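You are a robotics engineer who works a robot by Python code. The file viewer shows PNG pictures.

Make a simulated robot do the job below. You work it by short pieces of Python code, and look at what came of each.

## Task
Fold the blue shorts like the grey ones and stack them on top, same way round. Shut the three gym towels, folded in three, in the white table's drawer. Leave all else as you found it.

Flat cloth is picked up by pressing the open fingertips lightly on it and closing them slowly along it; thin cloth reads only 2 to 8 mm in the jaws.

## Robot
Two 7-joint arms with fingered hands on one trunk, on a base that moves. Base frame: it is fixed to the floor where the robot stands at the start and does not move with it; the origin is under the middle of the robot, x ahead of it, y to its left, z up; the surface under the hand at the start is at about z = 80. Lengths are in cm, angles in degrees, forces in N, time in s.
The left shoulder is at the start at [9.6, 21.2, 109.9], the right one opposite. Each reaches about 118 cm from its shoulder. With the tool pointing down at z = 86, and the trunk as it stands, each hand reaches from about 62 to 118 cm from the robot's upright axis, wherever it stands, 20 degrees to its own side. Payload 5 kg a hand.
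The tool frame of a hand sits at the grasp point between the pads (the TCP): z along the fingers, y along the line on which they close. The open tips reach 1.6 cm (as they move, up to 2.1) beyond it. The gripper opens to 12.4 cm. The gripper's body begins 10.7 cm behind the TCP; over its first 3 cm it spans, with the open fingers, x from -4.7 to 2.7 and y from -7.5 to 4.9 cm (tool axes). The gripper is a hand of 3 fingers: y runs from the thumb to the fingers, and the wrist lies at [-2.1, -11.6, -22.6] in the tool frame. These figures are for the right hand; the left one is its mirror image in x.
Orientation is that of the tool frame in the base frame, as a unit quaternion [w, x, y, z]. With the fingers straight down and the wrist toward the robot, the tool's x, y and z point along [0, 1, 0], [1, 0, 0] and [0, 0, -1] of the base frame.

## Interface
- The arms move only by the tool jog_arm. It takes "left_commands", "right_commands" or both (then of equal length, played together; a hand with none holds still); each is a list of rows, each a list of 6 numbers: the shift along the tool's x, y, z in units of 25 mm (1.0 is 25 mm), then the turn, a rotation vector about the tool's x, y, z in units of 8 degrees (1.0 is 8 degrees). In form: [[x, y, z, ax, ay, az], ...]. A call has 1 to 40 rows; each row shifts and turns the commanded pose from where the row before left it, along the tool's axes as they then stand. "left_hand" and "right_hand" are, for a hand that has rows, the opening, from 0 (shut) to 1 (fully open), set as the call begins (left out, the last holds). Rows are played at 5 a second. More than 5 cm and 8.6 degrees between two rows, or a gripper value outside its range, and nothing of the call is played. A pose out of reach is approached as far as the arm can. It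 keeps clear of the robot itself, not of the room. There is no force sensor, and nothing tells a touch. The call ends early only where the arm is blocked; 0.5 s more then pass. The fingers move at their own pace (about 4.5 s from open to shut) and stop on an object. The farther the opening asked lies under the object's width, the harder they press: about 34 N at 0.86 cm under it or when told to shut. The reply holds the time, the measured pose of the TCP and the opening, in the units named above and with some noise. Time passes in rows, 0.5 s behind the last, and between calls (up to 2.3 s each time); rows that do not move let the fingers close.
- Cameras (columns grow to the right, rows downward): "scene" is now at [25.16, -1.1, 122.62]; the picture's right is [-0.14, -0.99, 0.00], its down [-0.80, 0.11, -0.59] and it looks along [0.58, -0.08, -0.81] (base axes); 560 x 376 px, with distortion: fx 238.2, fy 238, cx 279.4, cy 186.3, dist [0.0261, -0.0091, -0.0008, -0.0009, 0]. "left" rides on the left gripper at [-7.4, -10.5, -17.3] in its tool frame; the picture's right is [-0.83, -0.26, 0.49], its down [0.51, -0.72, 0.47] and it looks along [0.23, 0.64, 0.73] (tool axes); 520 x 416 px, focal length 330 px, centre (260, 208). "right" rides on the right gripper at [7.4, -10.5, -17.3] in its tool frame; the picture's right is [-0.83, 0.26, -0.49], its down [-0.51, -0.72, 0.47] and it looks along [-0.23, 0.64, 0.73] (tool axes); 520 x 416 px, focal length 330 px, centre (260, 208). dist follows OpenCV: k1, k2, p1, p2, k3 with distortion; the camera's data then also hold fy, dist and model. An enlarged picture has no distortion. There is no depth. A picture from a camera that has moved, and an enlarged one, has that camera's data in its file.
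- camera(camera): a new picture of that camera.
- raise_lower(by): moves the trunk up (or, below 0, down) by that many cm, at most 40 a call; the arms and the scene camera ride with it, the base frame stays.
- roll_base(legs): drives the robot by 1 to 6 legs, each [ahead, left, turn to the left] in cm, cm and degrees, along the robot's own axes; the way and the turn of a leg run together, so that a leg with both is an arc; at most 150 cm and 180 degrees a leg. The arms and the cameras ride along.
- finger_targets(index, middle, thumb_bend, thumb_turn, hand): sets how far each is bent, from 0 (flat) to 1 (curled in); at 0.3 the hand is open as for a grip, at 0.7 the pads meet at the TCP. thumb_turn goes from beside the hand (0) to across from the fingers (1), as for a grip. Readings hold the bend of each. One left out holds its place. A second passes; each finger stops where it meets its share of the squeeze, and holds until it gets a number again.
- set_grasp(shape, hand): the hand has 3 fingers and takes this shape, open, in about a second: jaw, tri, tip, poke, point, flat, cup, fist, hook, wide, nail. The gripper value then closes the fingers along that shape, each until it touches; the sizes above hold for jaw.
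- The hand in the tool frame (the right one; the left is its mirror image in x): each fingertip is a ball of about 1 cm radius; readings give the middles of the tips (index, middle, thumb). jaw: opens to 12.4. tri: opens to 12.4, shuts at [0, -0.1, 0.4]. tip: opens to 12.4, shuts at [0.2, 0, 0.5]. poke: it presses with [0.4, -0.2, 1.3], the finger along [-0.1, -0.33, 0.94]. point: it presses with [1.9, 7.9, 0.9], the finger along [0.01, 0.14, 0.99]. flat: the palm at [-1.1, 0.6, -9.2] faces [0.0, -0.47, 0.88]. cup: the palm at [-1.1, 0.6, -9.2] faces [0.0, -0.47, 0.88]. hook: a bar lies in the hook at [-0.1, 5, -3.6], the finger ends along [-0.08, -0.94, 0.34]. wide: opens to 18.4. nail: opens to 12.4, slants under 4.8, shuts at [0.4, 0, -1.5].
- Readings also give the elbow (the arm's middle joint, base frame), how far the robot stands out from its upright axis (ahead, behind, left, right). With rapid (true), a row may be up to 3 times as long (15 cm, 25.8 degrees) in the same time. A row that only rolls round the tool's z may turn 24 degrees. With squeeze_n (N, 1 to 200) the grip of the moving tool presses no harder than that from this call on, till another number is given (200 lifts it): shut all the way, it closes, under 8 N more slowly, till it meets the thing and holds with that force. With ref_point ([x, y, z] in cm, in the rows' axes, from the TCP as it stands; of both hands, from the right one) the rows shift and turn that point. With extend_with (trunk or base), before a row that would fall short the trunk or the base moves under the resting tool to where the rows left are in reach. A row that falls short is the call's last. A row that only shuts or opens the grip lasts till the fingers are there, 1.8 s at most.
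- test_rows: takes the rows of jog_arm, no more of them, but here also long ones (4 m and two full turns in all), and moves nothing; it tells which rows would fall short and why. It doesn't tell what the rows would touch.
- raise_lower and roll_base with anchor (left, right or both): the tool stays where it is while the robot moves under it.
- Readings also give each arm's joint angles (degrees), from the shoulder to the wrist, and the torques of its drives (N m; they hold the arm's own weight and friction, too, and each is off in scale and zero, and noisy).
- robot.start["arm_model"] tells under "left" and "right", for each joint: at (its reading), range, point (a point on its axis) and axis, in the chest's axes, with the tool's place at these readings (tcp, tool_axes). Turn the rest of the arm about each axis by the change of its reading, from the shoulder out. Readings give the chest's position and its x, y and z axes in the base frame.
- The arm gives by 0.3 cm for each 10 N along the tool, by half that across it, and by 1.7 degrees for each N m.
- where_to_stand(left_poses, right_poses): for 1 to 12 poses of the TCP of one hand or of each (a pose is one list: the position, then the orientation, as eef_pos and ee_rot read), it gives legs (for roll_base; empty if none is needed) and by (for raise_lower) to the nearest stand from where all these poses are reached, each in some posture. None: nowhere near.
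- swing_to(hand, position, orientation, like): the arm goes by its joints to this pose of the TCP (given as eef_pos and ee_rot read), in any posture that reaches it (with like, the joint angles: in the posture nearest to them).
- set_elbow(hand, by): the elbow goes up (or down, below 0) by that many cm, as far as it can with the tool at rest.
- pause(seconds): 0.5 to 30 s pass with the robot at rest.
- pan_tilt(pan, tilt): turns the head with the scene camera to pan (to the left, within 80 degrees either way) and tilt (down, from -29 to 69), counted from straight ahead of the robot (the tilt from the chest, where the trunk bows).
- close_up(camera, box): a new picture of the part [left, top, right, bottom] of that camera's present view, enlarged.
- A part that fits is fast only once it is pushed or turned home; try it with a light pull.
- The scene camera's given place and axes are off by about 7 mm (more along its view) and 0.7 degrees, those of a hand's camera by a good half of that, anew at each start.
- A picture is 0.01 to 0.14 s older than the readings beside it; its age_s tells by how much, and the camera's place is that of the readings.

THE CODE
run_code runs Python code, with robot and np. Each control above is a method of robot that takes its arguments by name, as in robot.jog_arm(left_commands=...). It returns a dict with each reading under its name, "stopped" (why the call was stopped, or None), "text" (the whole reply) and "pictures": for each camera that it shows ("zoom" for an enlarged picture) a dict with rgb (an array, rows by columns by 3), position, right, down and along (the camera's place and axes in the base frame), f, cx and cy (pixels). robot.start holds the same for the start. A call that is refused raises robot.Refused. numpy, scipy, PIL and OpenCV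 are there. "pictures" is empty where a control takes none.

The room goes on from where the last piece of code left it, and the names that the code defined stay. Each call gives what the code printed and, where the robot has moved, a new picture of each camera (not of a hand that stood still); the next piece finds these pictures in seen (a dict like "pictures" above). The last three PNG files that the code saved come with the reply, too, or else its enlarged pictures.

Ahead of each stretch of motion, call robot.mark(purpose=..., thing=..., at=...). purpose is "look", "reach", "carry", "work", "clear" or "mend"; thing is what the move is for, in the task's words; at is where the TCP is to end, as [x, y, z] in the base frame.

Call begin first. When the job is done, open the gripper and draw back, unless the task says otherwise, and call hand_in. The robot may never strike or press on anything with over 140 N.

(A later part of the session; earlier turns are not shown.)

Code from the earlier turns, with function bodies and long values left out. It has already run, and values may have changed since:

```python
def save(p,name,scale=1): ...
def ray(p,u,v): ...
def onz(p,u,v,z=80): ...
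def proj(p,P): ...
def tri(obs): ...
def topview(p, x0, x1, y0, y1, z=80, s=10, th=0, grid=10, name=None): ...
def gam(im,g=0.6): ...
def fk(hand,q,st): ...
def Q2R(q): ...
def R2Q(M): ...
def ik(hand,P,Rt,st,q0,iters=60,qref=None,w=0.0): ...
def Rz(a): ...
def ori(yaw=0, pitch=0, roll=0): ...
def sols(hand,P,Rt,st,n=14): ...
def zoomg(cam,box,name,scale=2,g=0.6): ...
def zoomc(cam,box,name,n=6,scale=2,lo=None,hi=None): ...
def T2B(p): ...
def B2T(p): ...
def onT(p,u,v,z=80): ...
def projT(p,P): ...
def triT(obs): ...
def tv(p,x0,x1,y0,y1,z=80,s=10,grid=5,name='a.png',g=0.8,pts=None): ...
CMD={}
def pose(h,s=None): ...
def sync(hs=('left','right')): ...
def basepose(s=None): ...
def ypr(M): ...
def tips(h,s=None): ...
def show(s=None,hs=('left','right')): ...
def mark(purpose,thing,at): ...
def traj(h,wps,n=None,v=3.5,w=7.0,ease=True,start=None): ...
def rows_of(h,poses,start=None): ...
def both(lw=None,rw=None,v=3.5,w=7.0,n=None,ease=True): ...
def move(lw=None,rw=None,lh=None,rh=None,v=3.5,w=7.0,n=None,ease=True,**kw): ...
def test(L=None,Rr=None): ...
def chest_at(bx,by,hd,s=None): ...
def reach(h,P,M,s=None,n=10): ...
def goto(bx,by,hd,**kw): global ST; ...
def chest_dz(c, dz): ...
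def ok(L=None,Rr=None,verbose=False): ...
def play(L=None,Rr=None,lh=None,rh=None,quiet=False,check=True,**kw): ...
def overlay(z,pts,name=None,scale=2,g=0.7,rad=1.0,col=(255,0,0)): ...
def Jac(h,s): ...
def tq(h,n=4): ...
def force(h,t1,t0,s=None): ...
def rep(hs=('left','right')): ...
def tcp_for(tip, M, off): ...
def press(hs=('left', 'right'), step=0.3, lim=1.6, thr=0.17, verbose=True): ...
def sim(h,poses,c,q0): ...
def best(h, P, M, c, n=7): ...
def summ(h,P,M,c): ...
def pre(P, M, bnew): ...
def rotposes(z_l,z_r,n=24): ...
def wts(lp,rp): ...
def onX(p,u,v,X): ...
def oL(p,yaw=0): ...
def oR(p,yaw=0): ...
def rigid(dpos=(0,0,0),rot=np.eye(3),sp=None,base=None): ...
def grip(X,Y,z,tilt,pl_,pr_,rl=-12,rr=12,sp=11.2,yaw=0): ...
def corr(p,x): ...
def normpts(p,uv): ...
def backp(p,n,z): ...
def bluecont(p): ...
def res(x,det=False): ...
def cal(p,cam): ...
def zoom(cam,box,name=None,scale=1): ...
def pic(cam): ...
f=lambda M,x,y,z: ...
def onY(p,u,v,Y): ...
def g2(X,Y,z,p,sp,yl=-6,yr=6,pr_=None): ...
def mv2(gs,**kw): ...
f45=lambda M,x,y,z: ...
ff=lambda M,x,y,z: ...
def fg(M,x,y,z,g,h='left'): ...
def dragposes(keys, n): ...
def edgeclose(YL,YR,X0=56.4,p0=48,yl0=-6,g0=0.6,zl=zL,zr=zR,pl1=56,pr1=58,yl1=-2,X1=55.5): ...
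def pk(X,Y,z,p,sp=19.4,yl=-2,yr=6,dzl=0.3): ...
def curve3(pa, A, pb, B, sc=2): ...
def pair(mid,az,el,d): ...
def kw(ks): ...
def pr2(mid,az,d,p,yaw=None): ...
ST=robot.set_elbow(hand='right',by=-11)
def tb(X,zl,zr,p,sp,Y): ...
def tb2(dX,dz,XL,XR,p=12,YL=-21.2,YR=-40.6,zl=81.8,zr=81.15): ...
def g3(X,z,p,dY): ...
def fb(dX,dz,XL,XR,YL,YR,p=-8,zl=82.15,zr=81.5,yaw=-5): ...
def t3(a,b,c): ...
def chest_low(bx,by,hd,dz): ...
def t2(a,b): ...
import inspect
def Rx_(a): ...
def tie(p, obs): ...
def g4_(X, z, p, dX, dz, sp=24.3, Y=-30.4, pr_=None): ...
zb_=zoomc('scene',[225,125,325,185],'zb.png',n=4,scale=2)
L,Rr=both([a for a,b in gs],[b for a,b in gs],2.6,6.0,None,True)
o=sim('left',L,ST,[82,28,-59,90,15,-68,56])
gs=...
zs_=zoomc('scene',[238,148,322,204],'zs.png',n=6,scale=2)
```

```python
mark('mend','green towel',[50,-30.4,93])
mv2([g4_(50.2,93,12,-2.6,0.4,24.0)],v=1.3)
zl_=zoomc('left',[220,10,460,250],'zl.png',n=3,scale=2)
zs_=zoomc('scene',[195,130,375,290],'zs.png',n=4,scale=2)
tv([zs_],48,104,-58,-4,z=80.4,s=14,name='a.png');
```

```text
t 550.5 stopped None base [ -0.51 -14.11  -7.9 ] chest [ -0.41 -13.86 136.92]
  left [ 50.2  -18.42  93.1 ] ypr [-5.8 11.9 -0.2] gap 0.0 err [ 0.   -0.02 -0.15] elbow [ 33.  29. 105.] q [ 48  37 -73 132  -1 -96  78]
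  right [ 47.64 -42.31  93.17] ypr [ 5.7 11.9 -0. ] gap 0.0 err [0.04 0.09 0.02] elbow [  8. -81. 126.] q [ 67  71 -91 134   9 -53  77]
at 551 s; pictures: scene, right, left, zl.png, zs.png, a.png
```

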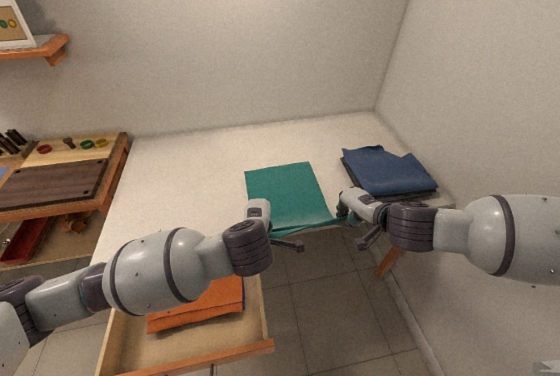

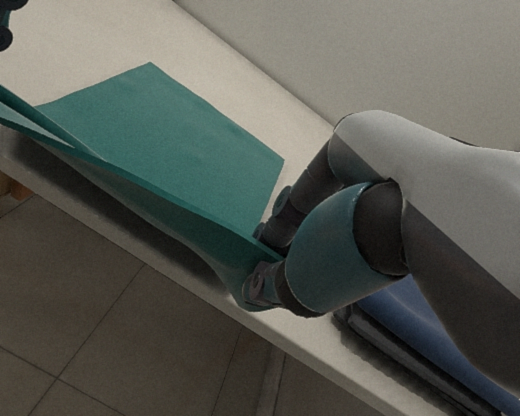

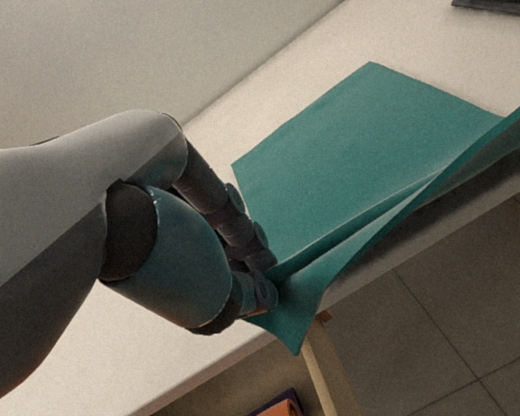

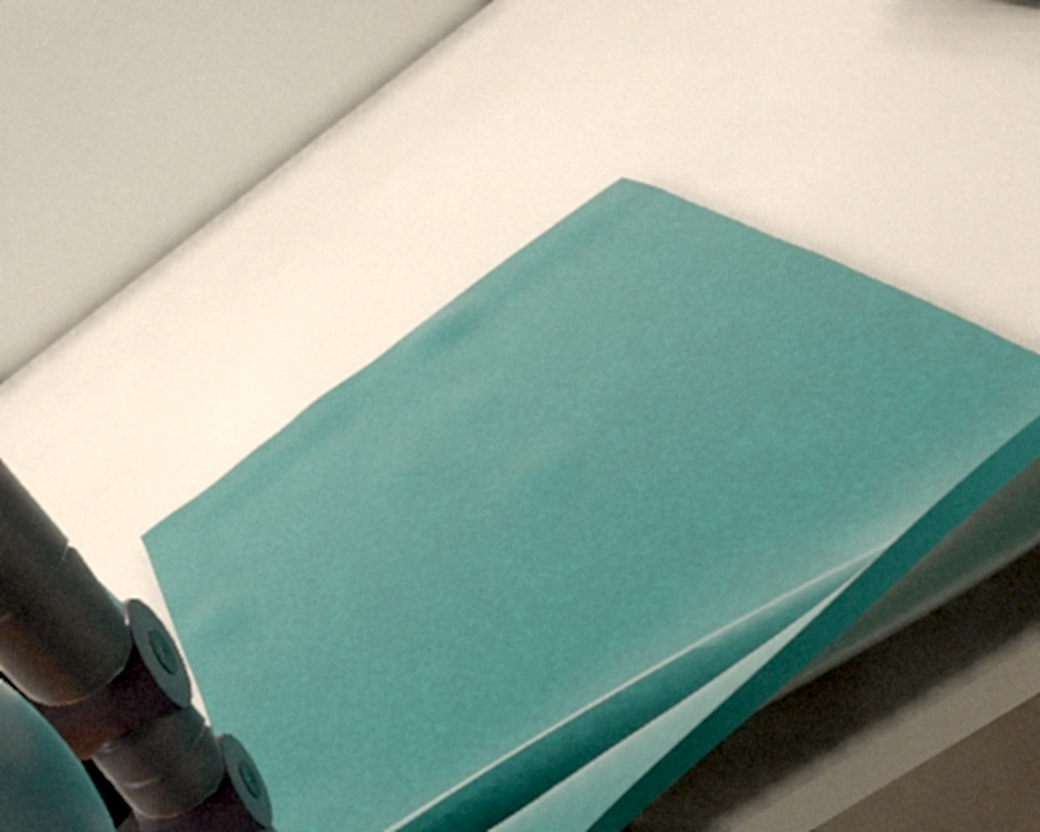

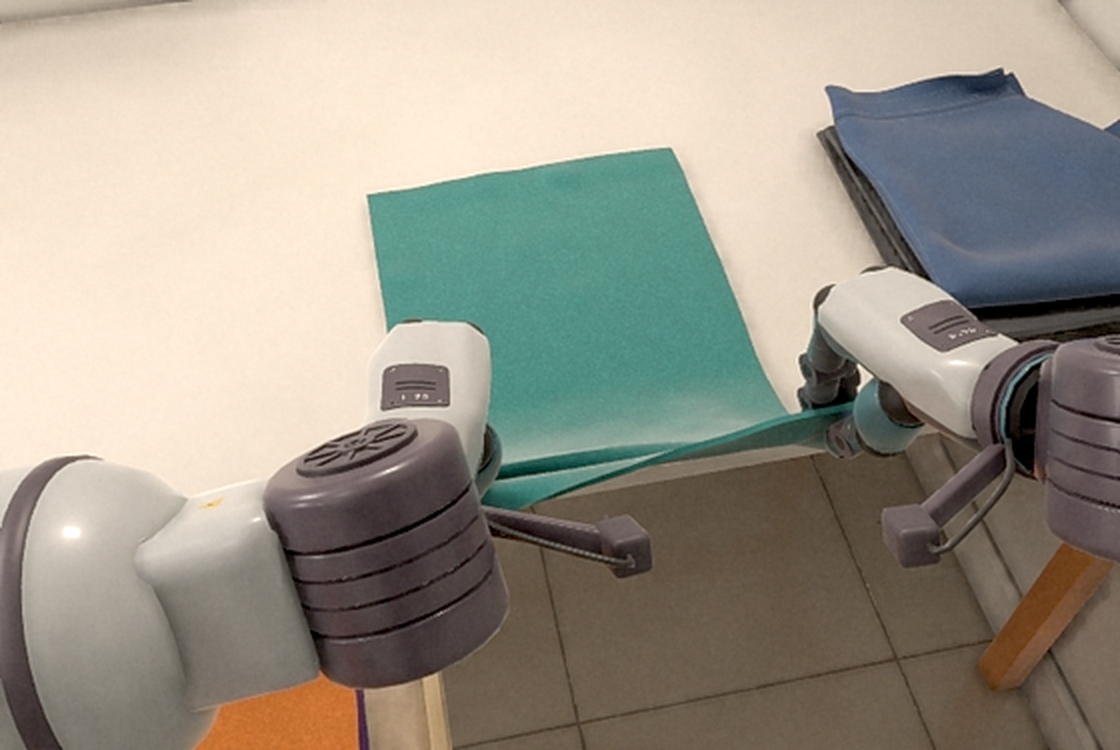

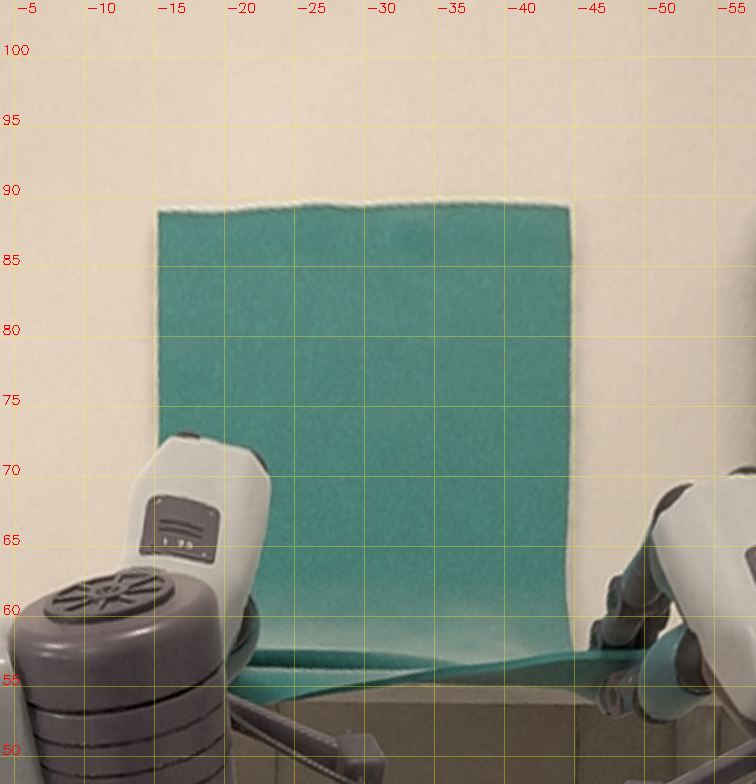

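```python
gs=[g4_(55.2,93,8,-0.6,2.3,23.9,-30.3,6),g4_(61.2,90.3,5,1.3,2.0,23.9,-30.2,-1),g4_(65.5,86,3,2.3,0.7,23.9,-30.2,-9)]
L,Rr=both([a for a,b in gs],[b for a,b in gs],2.0,6.0,None,True);print(len(L),ok(L,Rr))
o=sim('right',Rr,ST,[67,71,-91,134,9,-53,77]);print(o[-1][0].round(),o[-1][2][3].round())
mark('work','green towel',[66.5,-30.2,86])
play(L,Rr)
zl_=zoomc('left',[180,130,520,416],'zl.png',n=3,scale=2)
zr_=zoomc('right',[0,130,340,416],'zr.png',n=3,scale=2)
zs_=zoomc('scene',[195,130,375,290],None,n=4,scale=2)
tv([zs_],48,104,-58,-4,z=81,s=14,name='a.png');
```

```text
14 True
[ 80.  46. -93.  95.  53. -53.  47.] [ 27. -72. 124.]
t 554.0 stopped None base [ -0.51 -14.11  -7.9 ] chest [ -0.38 -13.86 136.91]
  left [ 65.54 -18.32  86.13] ypr [-6.2  3.   0.2] gap 0.0 err [ 0.04 -0.07 -0.12] elbow [ 37.  26. 107.] q [ 54  34 -68 107  15 -78  69]
  right [ 67.86 -42.04  86.42] ypr [ 6.  -9.2  0. ] gap 0.0 err [ 0.06  0.11 -0.03] elbow [ 28. -71. 124.] q [ 81  46 -94  95  53 -52  47]
at 554 s; pictures: scene, right, left, zl.png, zr.png, a.png
```

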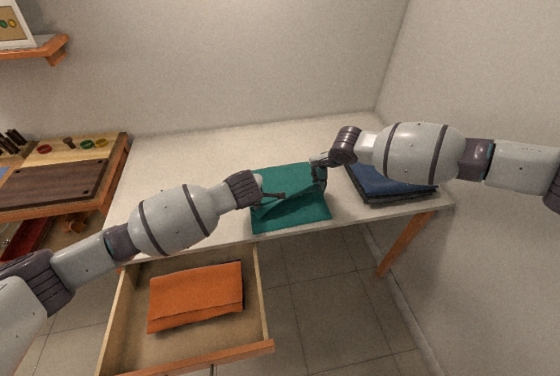

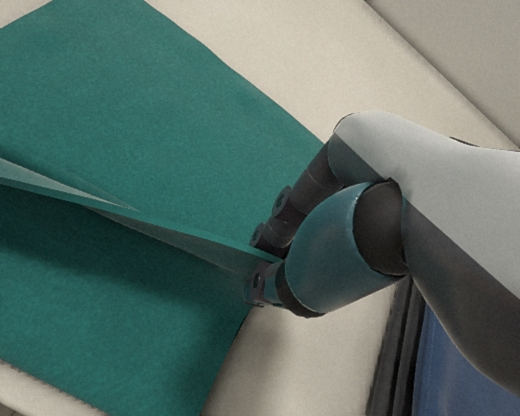

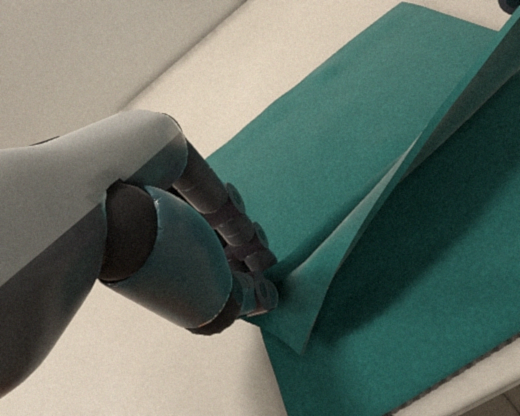

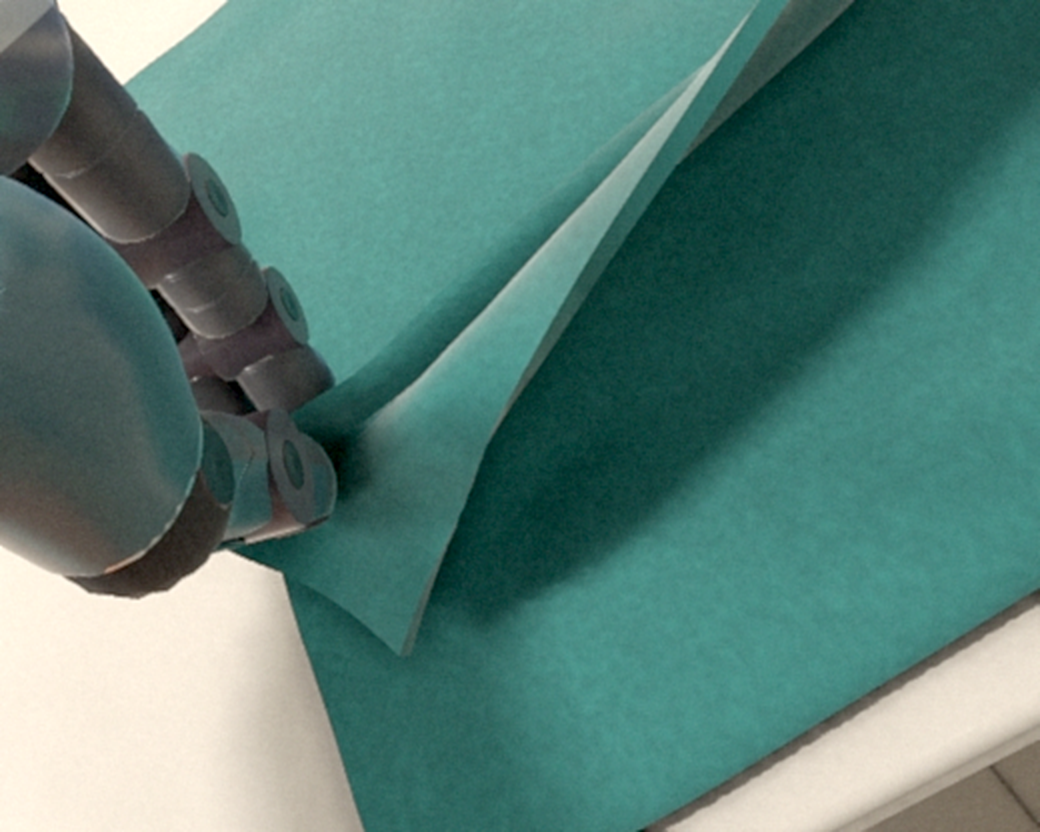

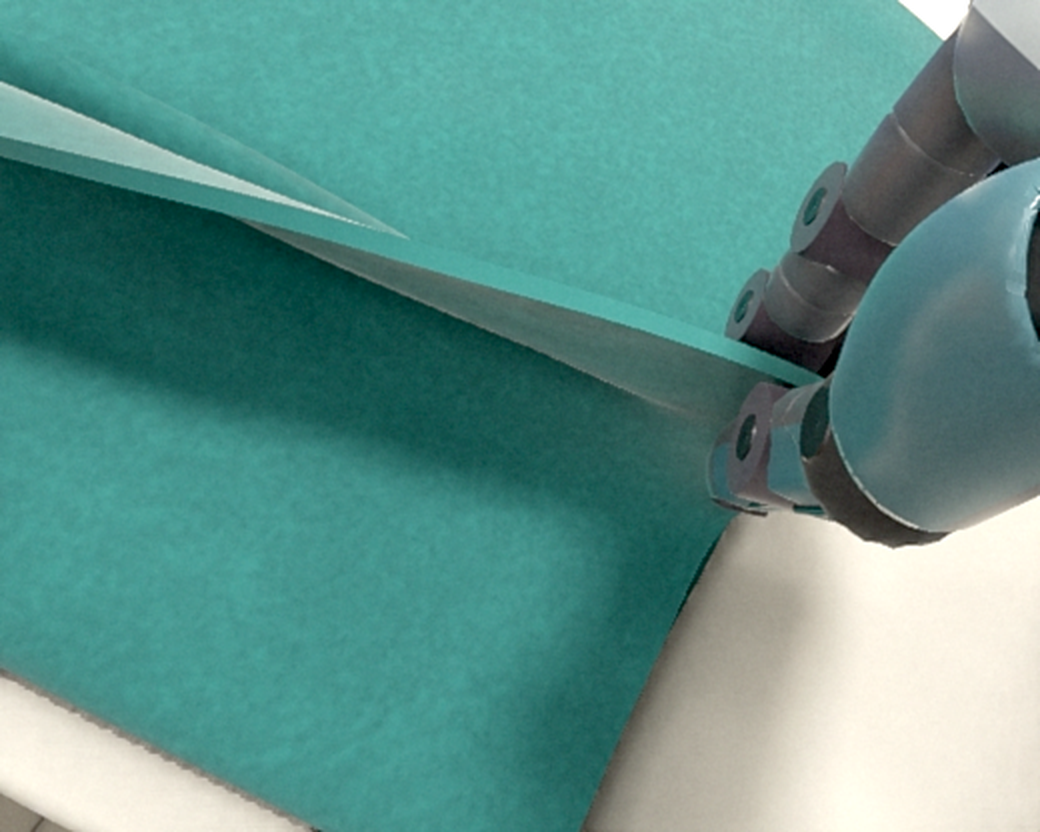

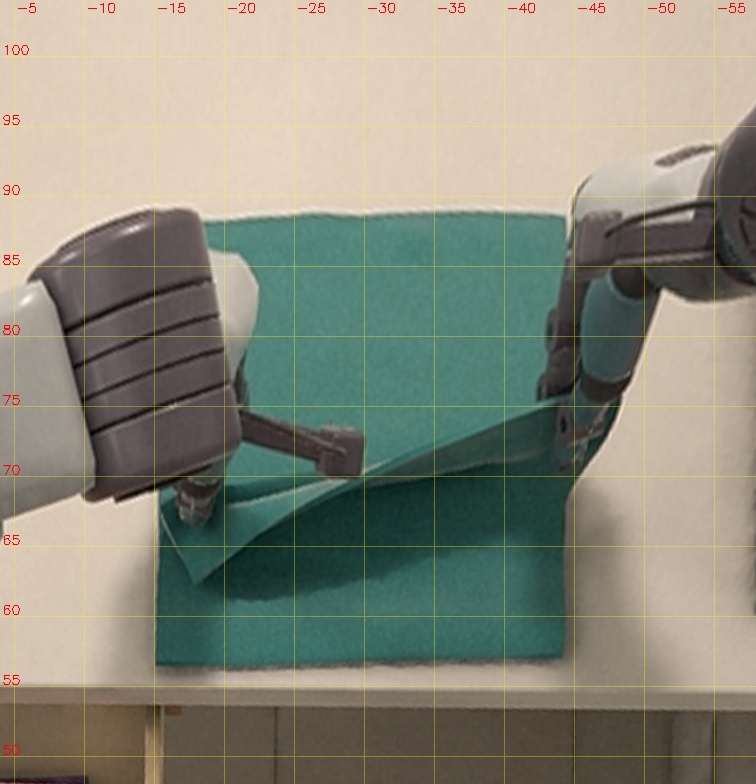

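```python
kA=(([66.4,-18.3,83.7],ori(-6,0,0)),([69.0,-42.0,82.9],ori(6,-18,0)))
mark('work','green towel',[67.7,-30.2,83.3])
mv2([kA],n=4,quiet=True)
kB=(([66.8,-18.3,84.6],ori(-6,0,0)),([69.6,-42.0,83.1],ori(6,-14,0)))
kC=(([68,-18.3,88.5],ori(-6,2,0)),([72.5,-41.8,85],ori(6,-4,0)))
kD=(([71,-18.3,91],ori(-6,2,0)),([75,-41.8,89],ori(6,2,0)))
L,Rr=both([k[0] for k in (kB,kC,kD)],[k[1] for k in (kB,kC,kD)],1.5,5.0,None,True)
L=[CMD['left']]*5+L;Rr=[CMD['right']]*5+Rr
mark('clear','green towel',[73,-30.2,90])
play(L,Rr,lh=0.45,rh=0.45)
zl_=zoomc('left',[130,130,490,416],'zl.png',n=3,scale=2)
zr_=zoomc('right',[0,130,360,416],'zr.png',n=3,scale=2)
zs_=zoomc('scene',[195,130,375,290],None,n=4,scale=2)
tv([zs_],48,104,-58,-4,z=81,s=14,name='a.png');
```

```text
t 559.1 stopped None base [ -0.51 -14.11  -7.9 ] chest [ -0.38 -13.86 136.91]
  left [ 71.02 -18.29  90.82] ypr [-6.1  1.9  0.2] gap 5.51 err [ 0.02  0.01 -0.18] elbow [ 40.  25. 110.] q [ 59  32 -66 102  22 -78  64]
  right [ 75.03 -41.75  88.91] ypr [6.1 2.  0.1] gap 5.5 err [ 0.03  0.05 -0.09] elbow [ 29. -70. 123.] q [ 80  44 -91  90  44 -45  51]
at 559 s; pictures: scene, right, left, zl.png, zr.png, a.png
```

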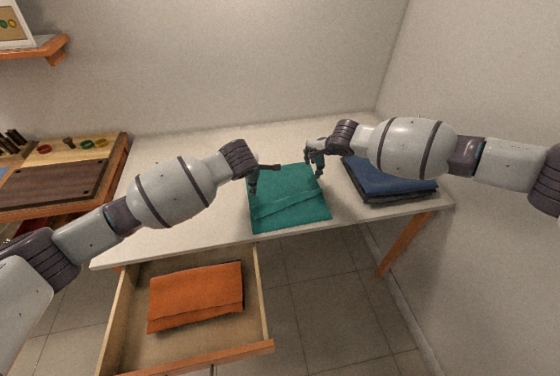

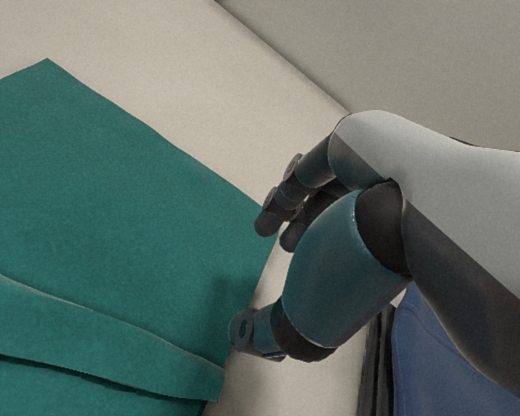

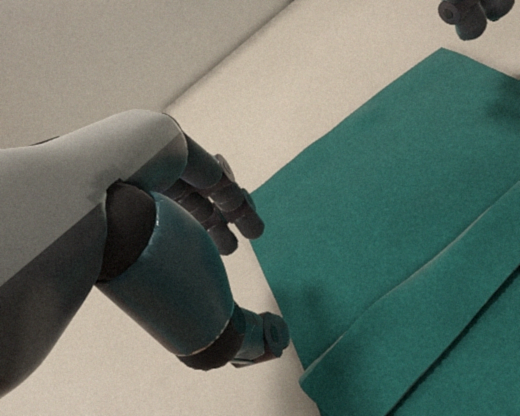

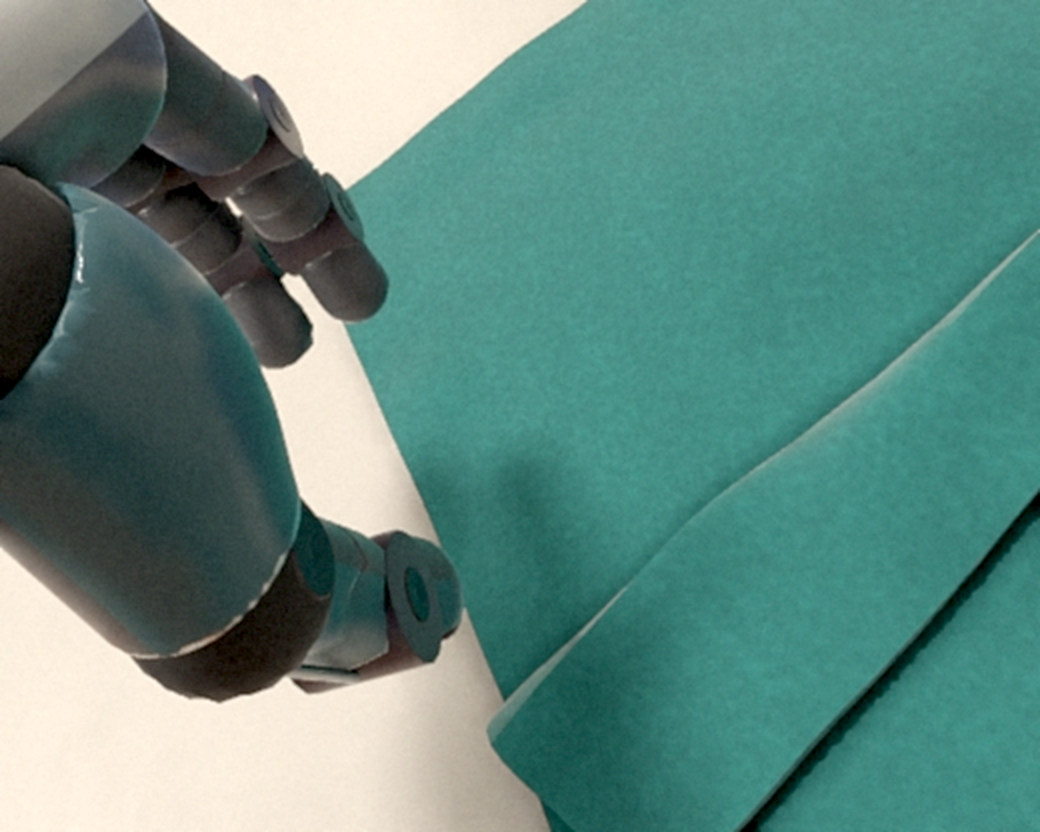

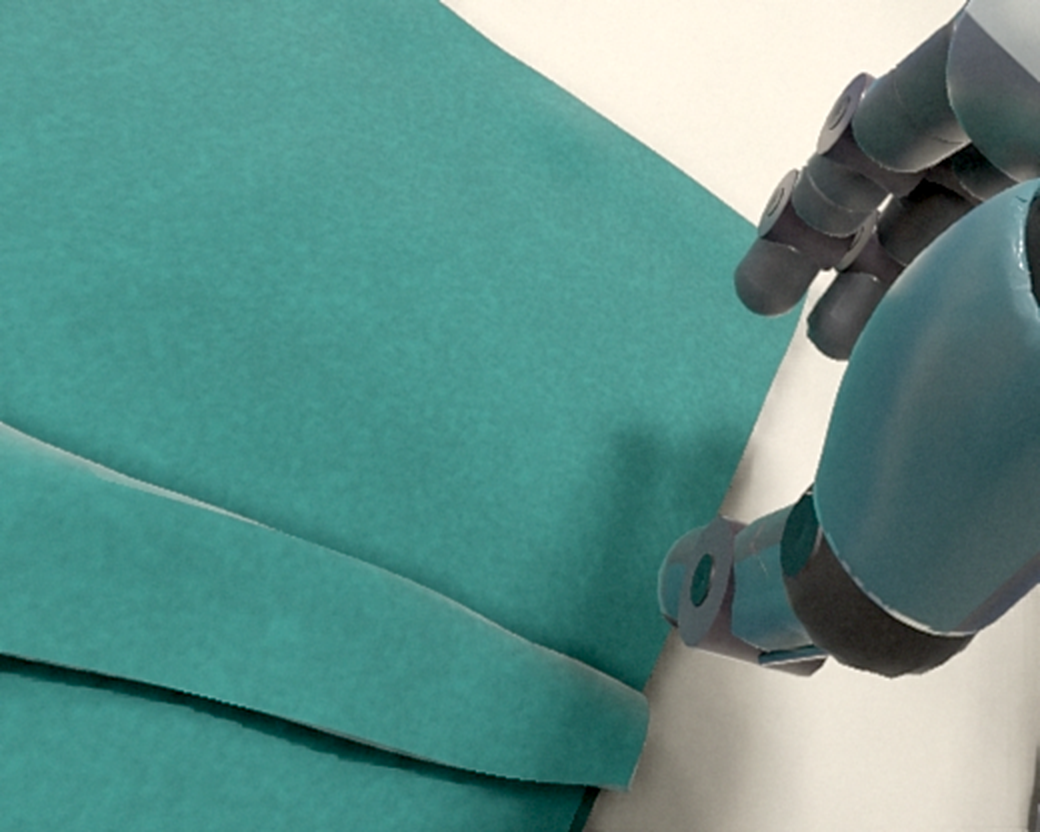

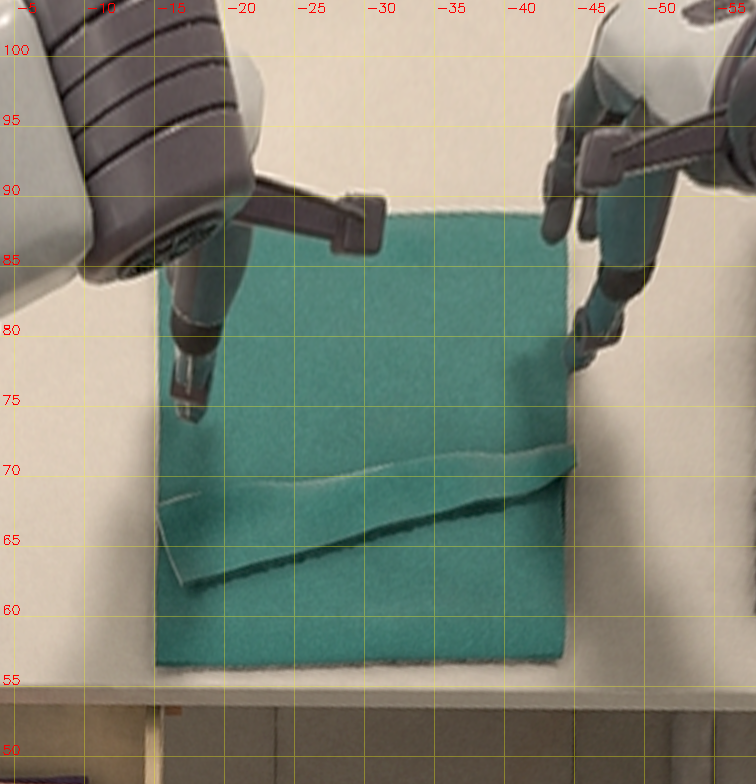

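```python
zs_=zoomc('scene',[240,175,340,242],'zs.png',n=6,scale=2)
pl=pic('left');pr=pic('right')
for z in (82,83):
    print(z,'L',[onT(zl_,u/2,v/2,z).round(1) for u,v in ((745,828),(850,710),(960,585),(1038,492),(490,737),(700,510),(900,360))])
    print(z,'R',[onT(zr_,u/2,v/2,z).round(1) for u,v in ((630,790),(480,772),(300,722),(150,685),(0,655),(645,695),(400,578),(150,490))])
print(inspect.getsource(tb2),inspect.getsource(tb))
```

```text
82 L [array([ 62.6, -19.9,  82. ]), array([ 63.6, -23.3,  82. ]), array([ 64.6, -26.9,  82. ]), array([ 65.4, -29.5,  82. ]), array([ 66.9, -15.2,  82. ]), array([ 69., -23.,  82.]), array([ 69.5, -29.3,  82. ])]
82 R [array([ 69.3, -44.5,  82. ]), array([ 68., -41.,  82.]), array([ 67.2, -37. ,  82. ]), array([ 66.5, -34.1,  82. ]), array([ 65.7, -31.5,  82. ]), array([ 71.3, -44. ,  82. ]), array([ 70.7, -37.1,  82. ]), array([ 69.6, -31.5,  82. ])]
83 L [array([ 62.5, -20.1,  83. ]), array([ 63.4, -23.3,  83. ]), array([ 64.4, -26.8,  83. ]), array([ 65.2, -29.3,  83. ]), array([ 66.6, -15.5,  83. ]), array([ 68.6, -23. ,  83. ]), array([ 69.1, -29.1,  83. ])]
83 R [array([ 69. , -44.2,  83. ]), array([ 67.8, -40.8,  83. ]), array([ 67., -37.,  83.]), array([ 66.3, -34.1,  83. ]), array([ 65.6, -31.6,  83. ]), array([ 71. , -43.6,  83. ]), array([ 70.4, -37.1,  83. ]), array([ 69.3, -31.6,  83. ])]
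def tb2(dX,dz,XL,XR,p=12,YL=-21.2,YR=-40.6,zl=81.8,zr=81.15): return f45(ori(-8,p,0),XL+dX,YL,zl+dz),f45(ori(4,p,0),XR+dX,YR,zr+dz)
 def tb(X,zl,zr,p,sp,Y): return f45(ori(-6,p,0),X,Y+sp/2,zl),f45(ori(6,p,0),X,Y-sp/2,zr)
at 559 s; pictures: zs.png
```

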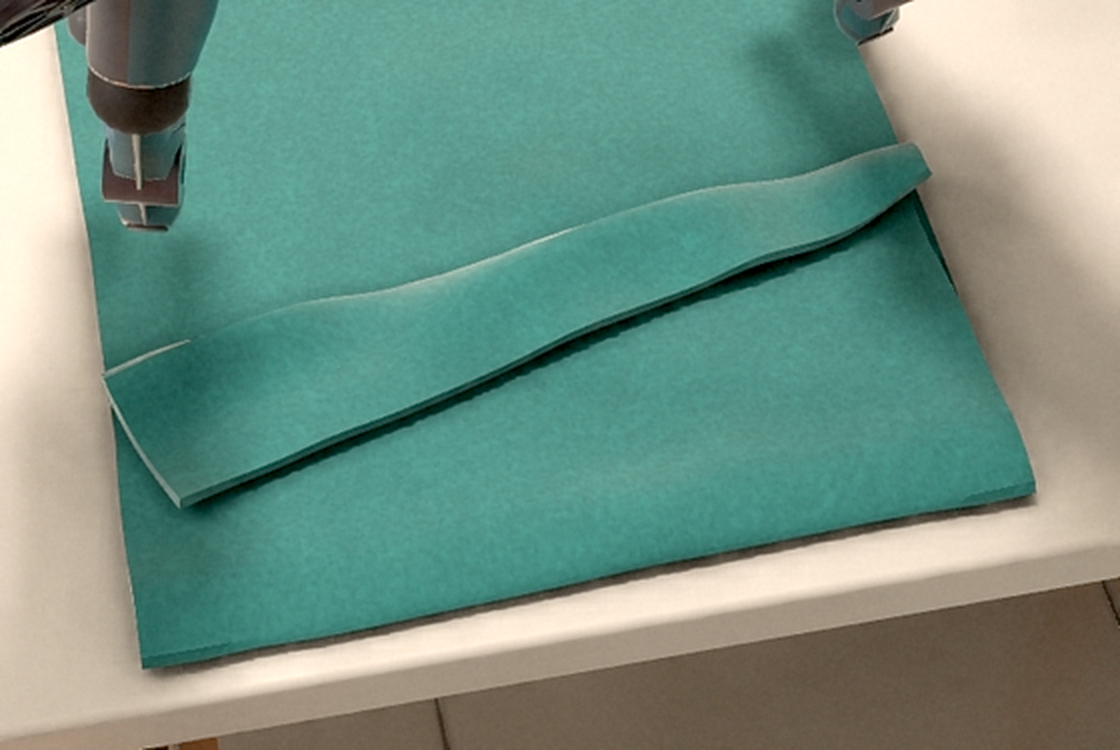

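```python
XL,XR=60.8,65.8
t=lambda dl,dr,dz,p=18:(tb2(dl,dz,XL,XR,p,YL=-20.8,YR=-40.6)[0],tb2(dr,dz,XL,XR,p,YL=-20.8,YR=-40.6)[1])
mark('work','green towel',[72,-30.6,86])
a=[t(0.6,0.6,3.6),t(-0.1,-0.1,1.5),t(0,0,0.3)]
L1,R1=both([k[0] for k in a],[k[1] for k in a],2.2,6.0,None,True)
b=[t(0.7,0.7,0.22),t(1.4,1.4,0.25),t(2.2,2.2,0.55),t(3.0,3.0,1.0),t(3.9,3.8,1.45),t(5.0,4.7,1.75),t(6.2,5.6,1.9),t(7.5,6.5,1.9),t(8.7,7.3,2.2,16),t(10,8.1,3.6,13),t(11.2,8.8,5.4,10),t(12,9.2,6.6,8)]
play(L1+[k[0] for k in b],R1+[k[1] for k in b])
zs_=zoomc('scene',[195,130,375,290],'zs.png',n=4,scale=2)
tv([zs_],48,104,-58,-4,z=81,s=14,name='a.png');
```

```text
t 563.9 stopped None base [ -0.51 -14.11  -7.9 ] chest [ -0.41 -13.87 136.94]
  left [ 76.62 -21.22  89.  ] ypr [-8.2  8.1  0.3] gap 5.52 err [ 0.04  0.11 -0.27] elbow [ 41.  22. 110.] q [ 61  29 -69  94  17 -69  64]
  right [ 78.88 -40.39  88.59] ypr [3.9 7.9 0.2] gap 5.55 err [ 0.07 -0.06 -0.03] elbow [ 30. -68. 123.] q [ 80  41 -92  87  36 -42  59]
at 564 s; pictures: scene, right, left, zs.png, a.png
```

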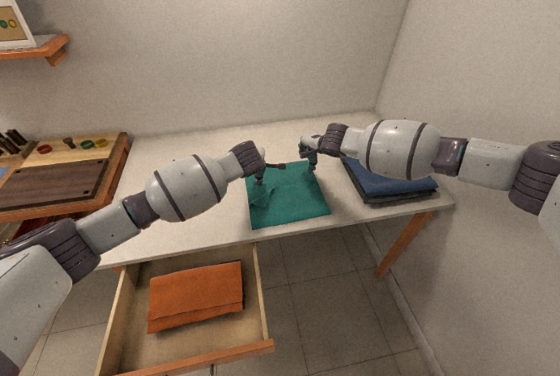

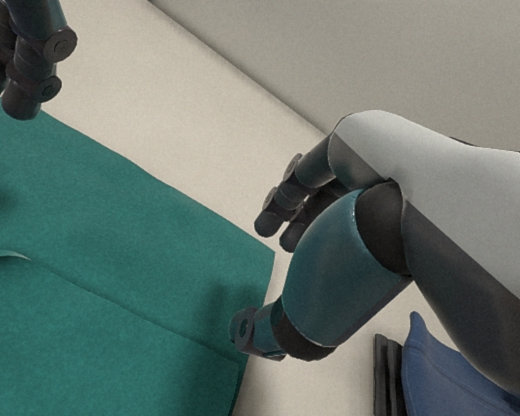

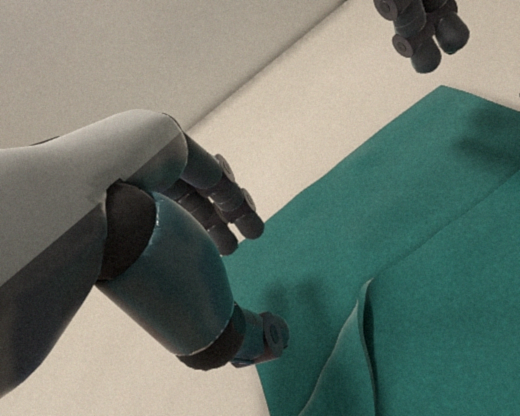

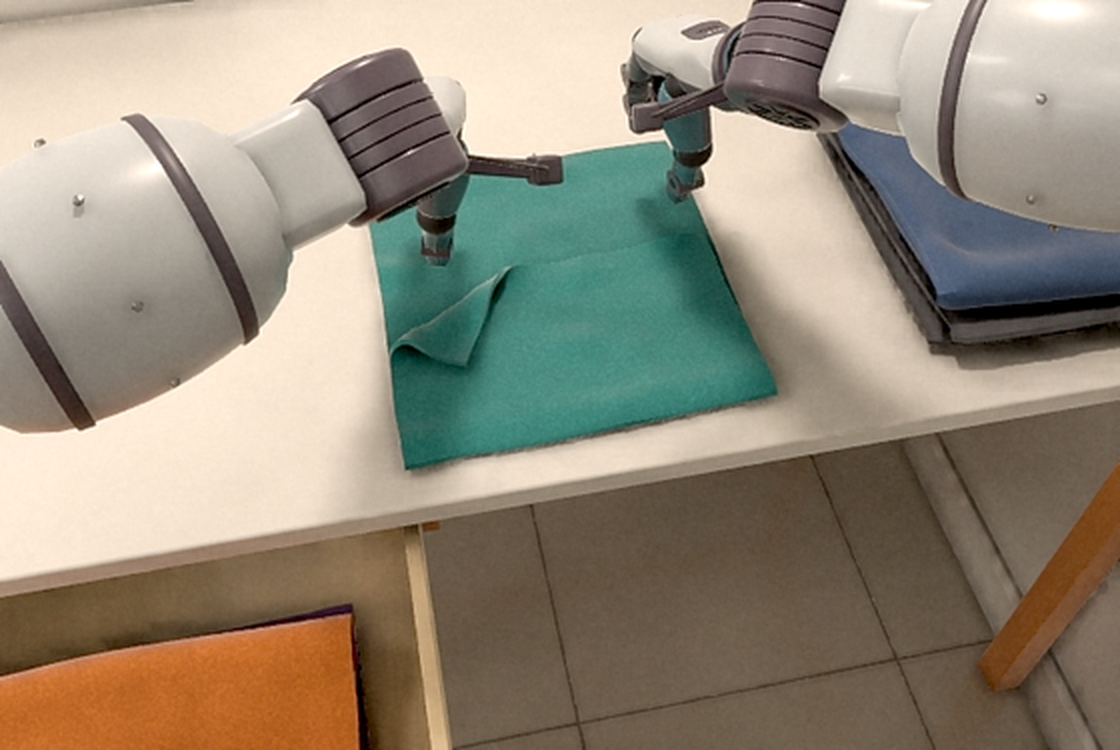

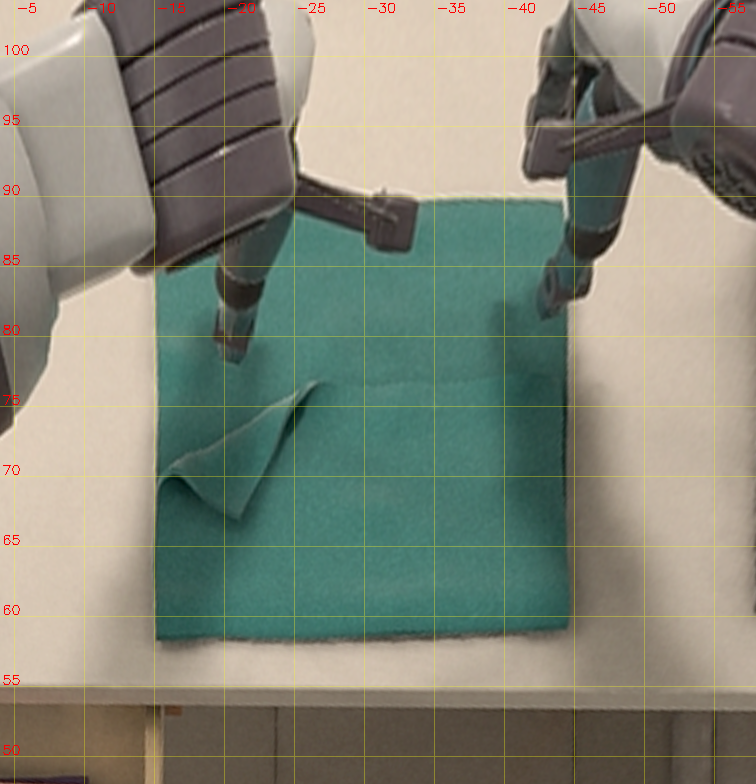

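```python
zs_=zoomc('scene',[245,170,300,215],'zs.png',n=8,scale=2)
zl_=zoomc('left',[250,250,450,416],'zl.png',n=4,scale=2)
zw_=zoomc('scene',[240,155,345,235],'zw.png',n=6,scale=2)
```

```text
at 564 s; pictures: zs.png, zl.png, zw.png
```

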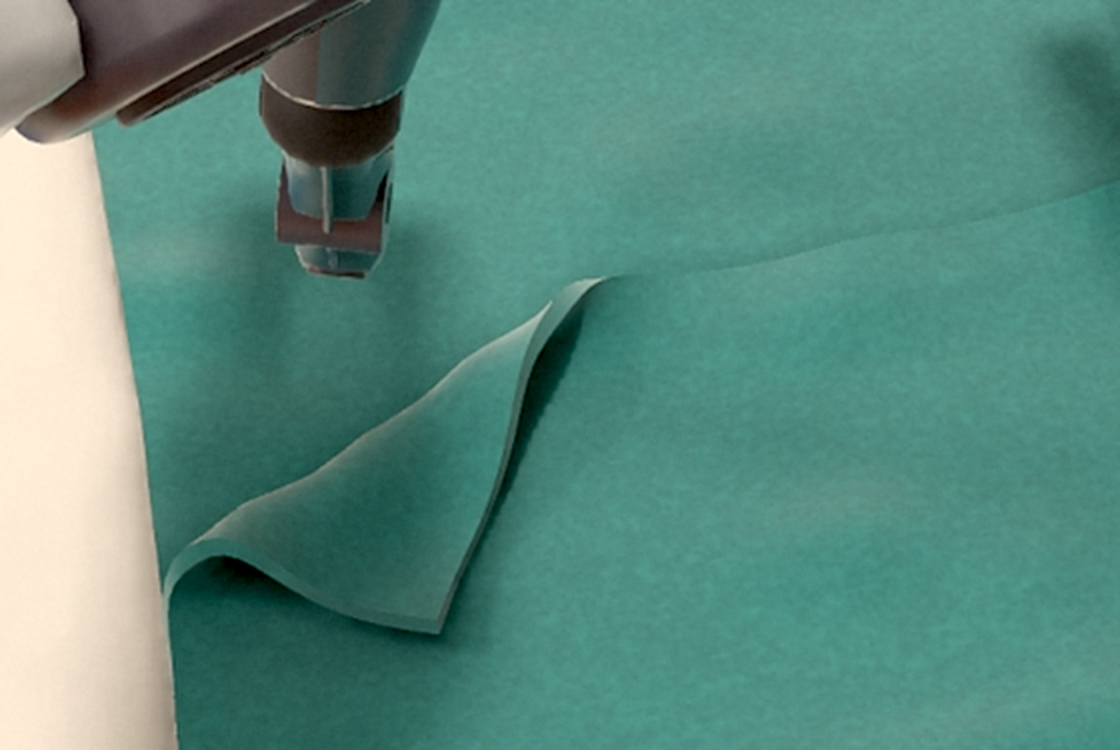

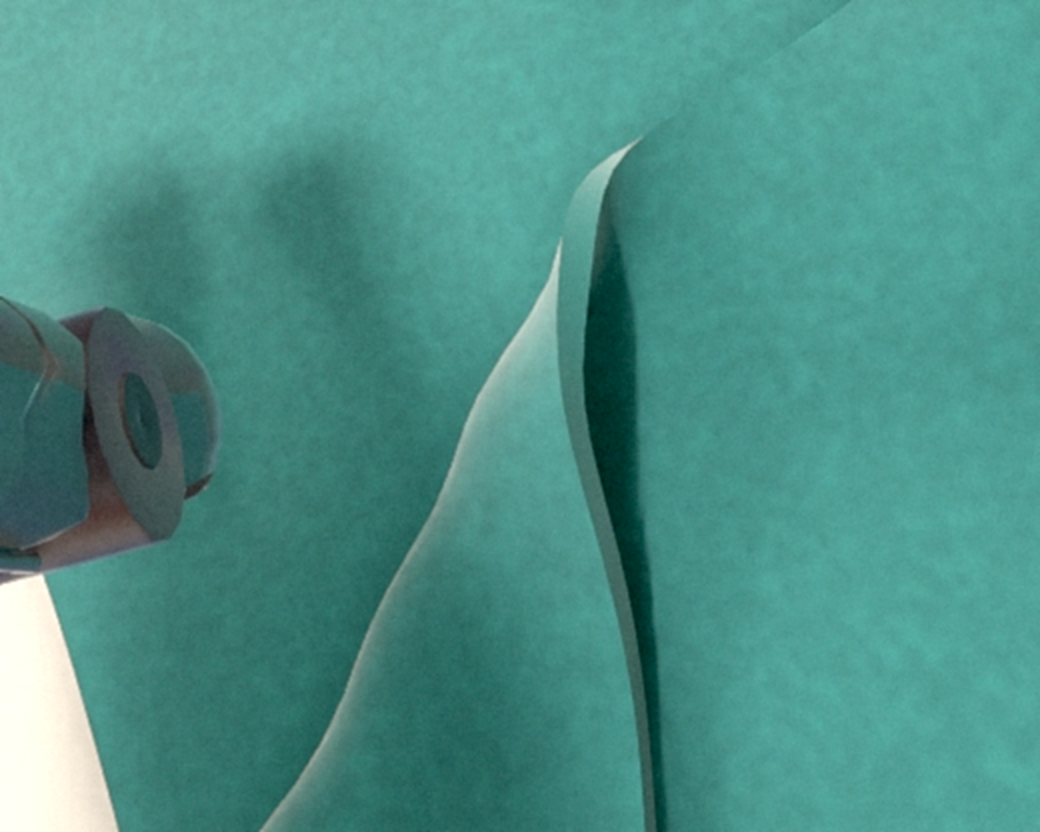

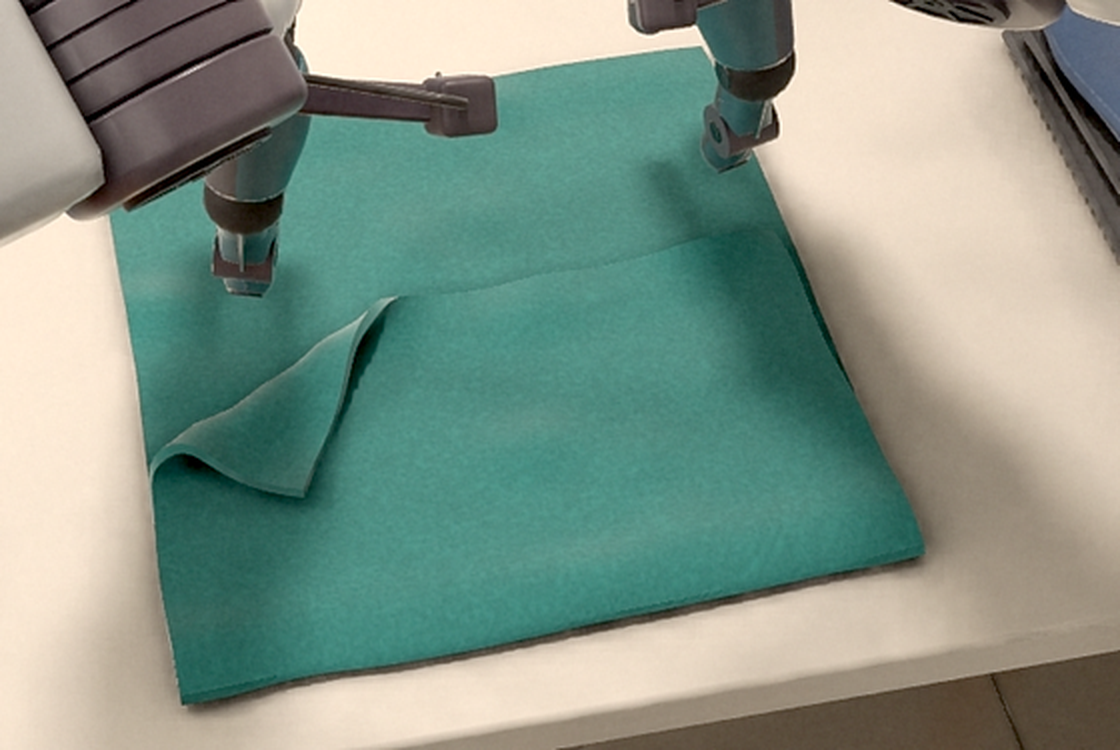

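```python
print([onT(zs_,u/2,v/2,z).round(1) for u,v,z in ((438,630,81.3),(350,615,81.4),(290,582,82),(225,550,82.8),(168,600,81.5),(480,530,81.6),(520,400,82.3),(560,320,82.2),(610,278,81.2),(380,430,82.5))])
print([onT(zl_,u/2,v/2,z).round(1) for u,v,z in ((650,830,81.5),(620,600,81.8),(575,380,82.3),(600,190,81.8),(640,138,81.2),(380,610,82.5),(270,820,82.6),(45,575,80.5),(118,830,80.5))])
curve3(zl_,[(650,820),(622,600),(590,470),(572,350),(590,210)],zs_,[(438,625),(455,585),(485,520),(505,460),(520,390),(540,335),(570,295),(600,280)])
print([onT(zw_,u/2,v/2,z).round(1) for u,v,z in ((183,703,80.6),(550,635,80.6),(923,553,80.6),(400,297,81),(580,267,81),(700,238,81),(780,232,81),(700,47,80.5),(500,78,80.5),(112,212,80.5))])
print(np.array(projT(zs_,tips('left')[2]))*2)
```

```text
[array([ 66.6, -21.2,  81.3]), array([ 67.3, -19.3,  81.4]), array([ 68.1, -18.1,  82. ]), array([ 68.7, -16.8,  82.8]), array([ 68.5, -15.3,  81.5]), array([ 69. , -22.6,  81.6]), array([ 72.1, -24.1,  82.3]), array([ 74.4, -25.4,  82.2]), array([ 76.4, -27. ,  81.2]), array([ 71.7, -20.7,  82.5])]
[array([ 68.9, -22.4,  81.5]), array([ 71.1, -23.5,  81.8]), array([ 73.5, -24.6,  82.3]), array([ 75.8, -26.4,  81.8]), array([ 76.5, -27.3,  81.2]), array([ 72.2, -20.8,  82.5]), array([ 70.8, -18.4,  82.6]), array([ 76.4, -15.4,  80.5]), array([ 72.5, -15.3,  80.5])]
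(650, 820) -> [460. 574.] [ 69.5 -22.1  79.5] 0.0
(622, 600) -> [507. 452.] [ 71.1 -23.5  81.7] 0.0
(590, 470) -> [519. 394.] [ 72.5 -24.1  82. ] 0.0
(572, 350) -> [536. 345.] [ 74.  -24.8  81.9] 0.01
(590, 210) -> [575. 292.] [ 75.8 -26.   81.5] 0.01
[array([ 58.5, -15.2,  80.6]), array([ 58.6, -29.4,  80.6]), array([ 59.3, -44.6,  80.6]), array([ 76.6, -27. ,  81. ]), array([ 76.6, -35. ,  81. ]), array([ 77.2, -40.7,  81. ]), array([ 76.8, -44.2,  81. ]), array([ 90. , -44.4,  80.5]), array([ 89.9, -34.4,  80.5]), array([ 84.8, -15.3,  80.5])]
[[351.14 228.33]]
at 564 s; pictures: none, as the robot has not moved
```

```python
u=np.array([np.cos(np.radians(30)),np.sin(np.radians(30))]);S0=np.array([66.7,-21.1])-1.9*u
tl=lambda d,dz,p=22:f45(ori(-6,p,0),*(S0+d*u),81.8+dz)
PR=([73.9,-41.2,81.15],ori(4,0,0))
mark('mend','green towel',[78,-17,86])
L1,R1=both([tl(1.6,3.8,18),tl(-0.1,1.6),tl(0,0.25)],[([75,-41.2,85],ori(4,2,0)),([73.9,-41.2,82.6],ori(4,0,0)),PR],2.0,6.0,None,True)
b=[tl(0.7,0.15),tl(1.4,0.15),tl(2.1,0.3),tl(2.8,0.55),tl(3.6,0.8),tl(4.5,1.0),tl(5.5,1.2),tl(6.6,1.4),tl(7.8,1.55),tl(9,1.6),tl(10.2,1.7),tl(11.2,2.4,19),tl(11.8,3.8,15),tl(11.8,5.2,12)]
t0={h:np.array(ST[h+'_joint torques']) for h in ('left','right')}
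play(L1+b,R1+[R1[-1]]*len(b),rh=0.65)
print(ST['right_fingertips'],tips('right').round(2))
zw_=zoomc('scene',[240,155,345,235],'zw.png',n=4,scale=2)
tv([zw_],48,104,-58,-4,z=81,s=14,name='a.png');
```

```text
t 569.3 stopped None base [ -0.51 -14.11  -7.9 ] chest [ -0.48 -13.85 136.94]
  left [ 79.05 -16.46  88.09] ypr [-6.1 12.2  0.3] gap 5.65 err [ 0.05  0.08 -0.04] elbow [ 41.  25. 111.] q [ 61  33 -70  93  13 -65  68]
  right [ 73.97 -41.24  81.46] ypr [ 4.  -0.3  0. ] gap 7.92 err [ 0.07 -0.04  0.31] elbow [ 30. -68. 121.] q [ 77  41 -96  86  41 -42  56]
[[0.85, 5.03, 0.45], [-1.5, 4.96, 0.49], [0.06, -5.09, 0.3]] [[ 78.92 -40.03  80.98]
 [ 79.02 -42.38  80.94]
 [ 68.89 -41.53  81.19]]
at 569 s; pictures: scene, right, left, zw.png, a.png
```

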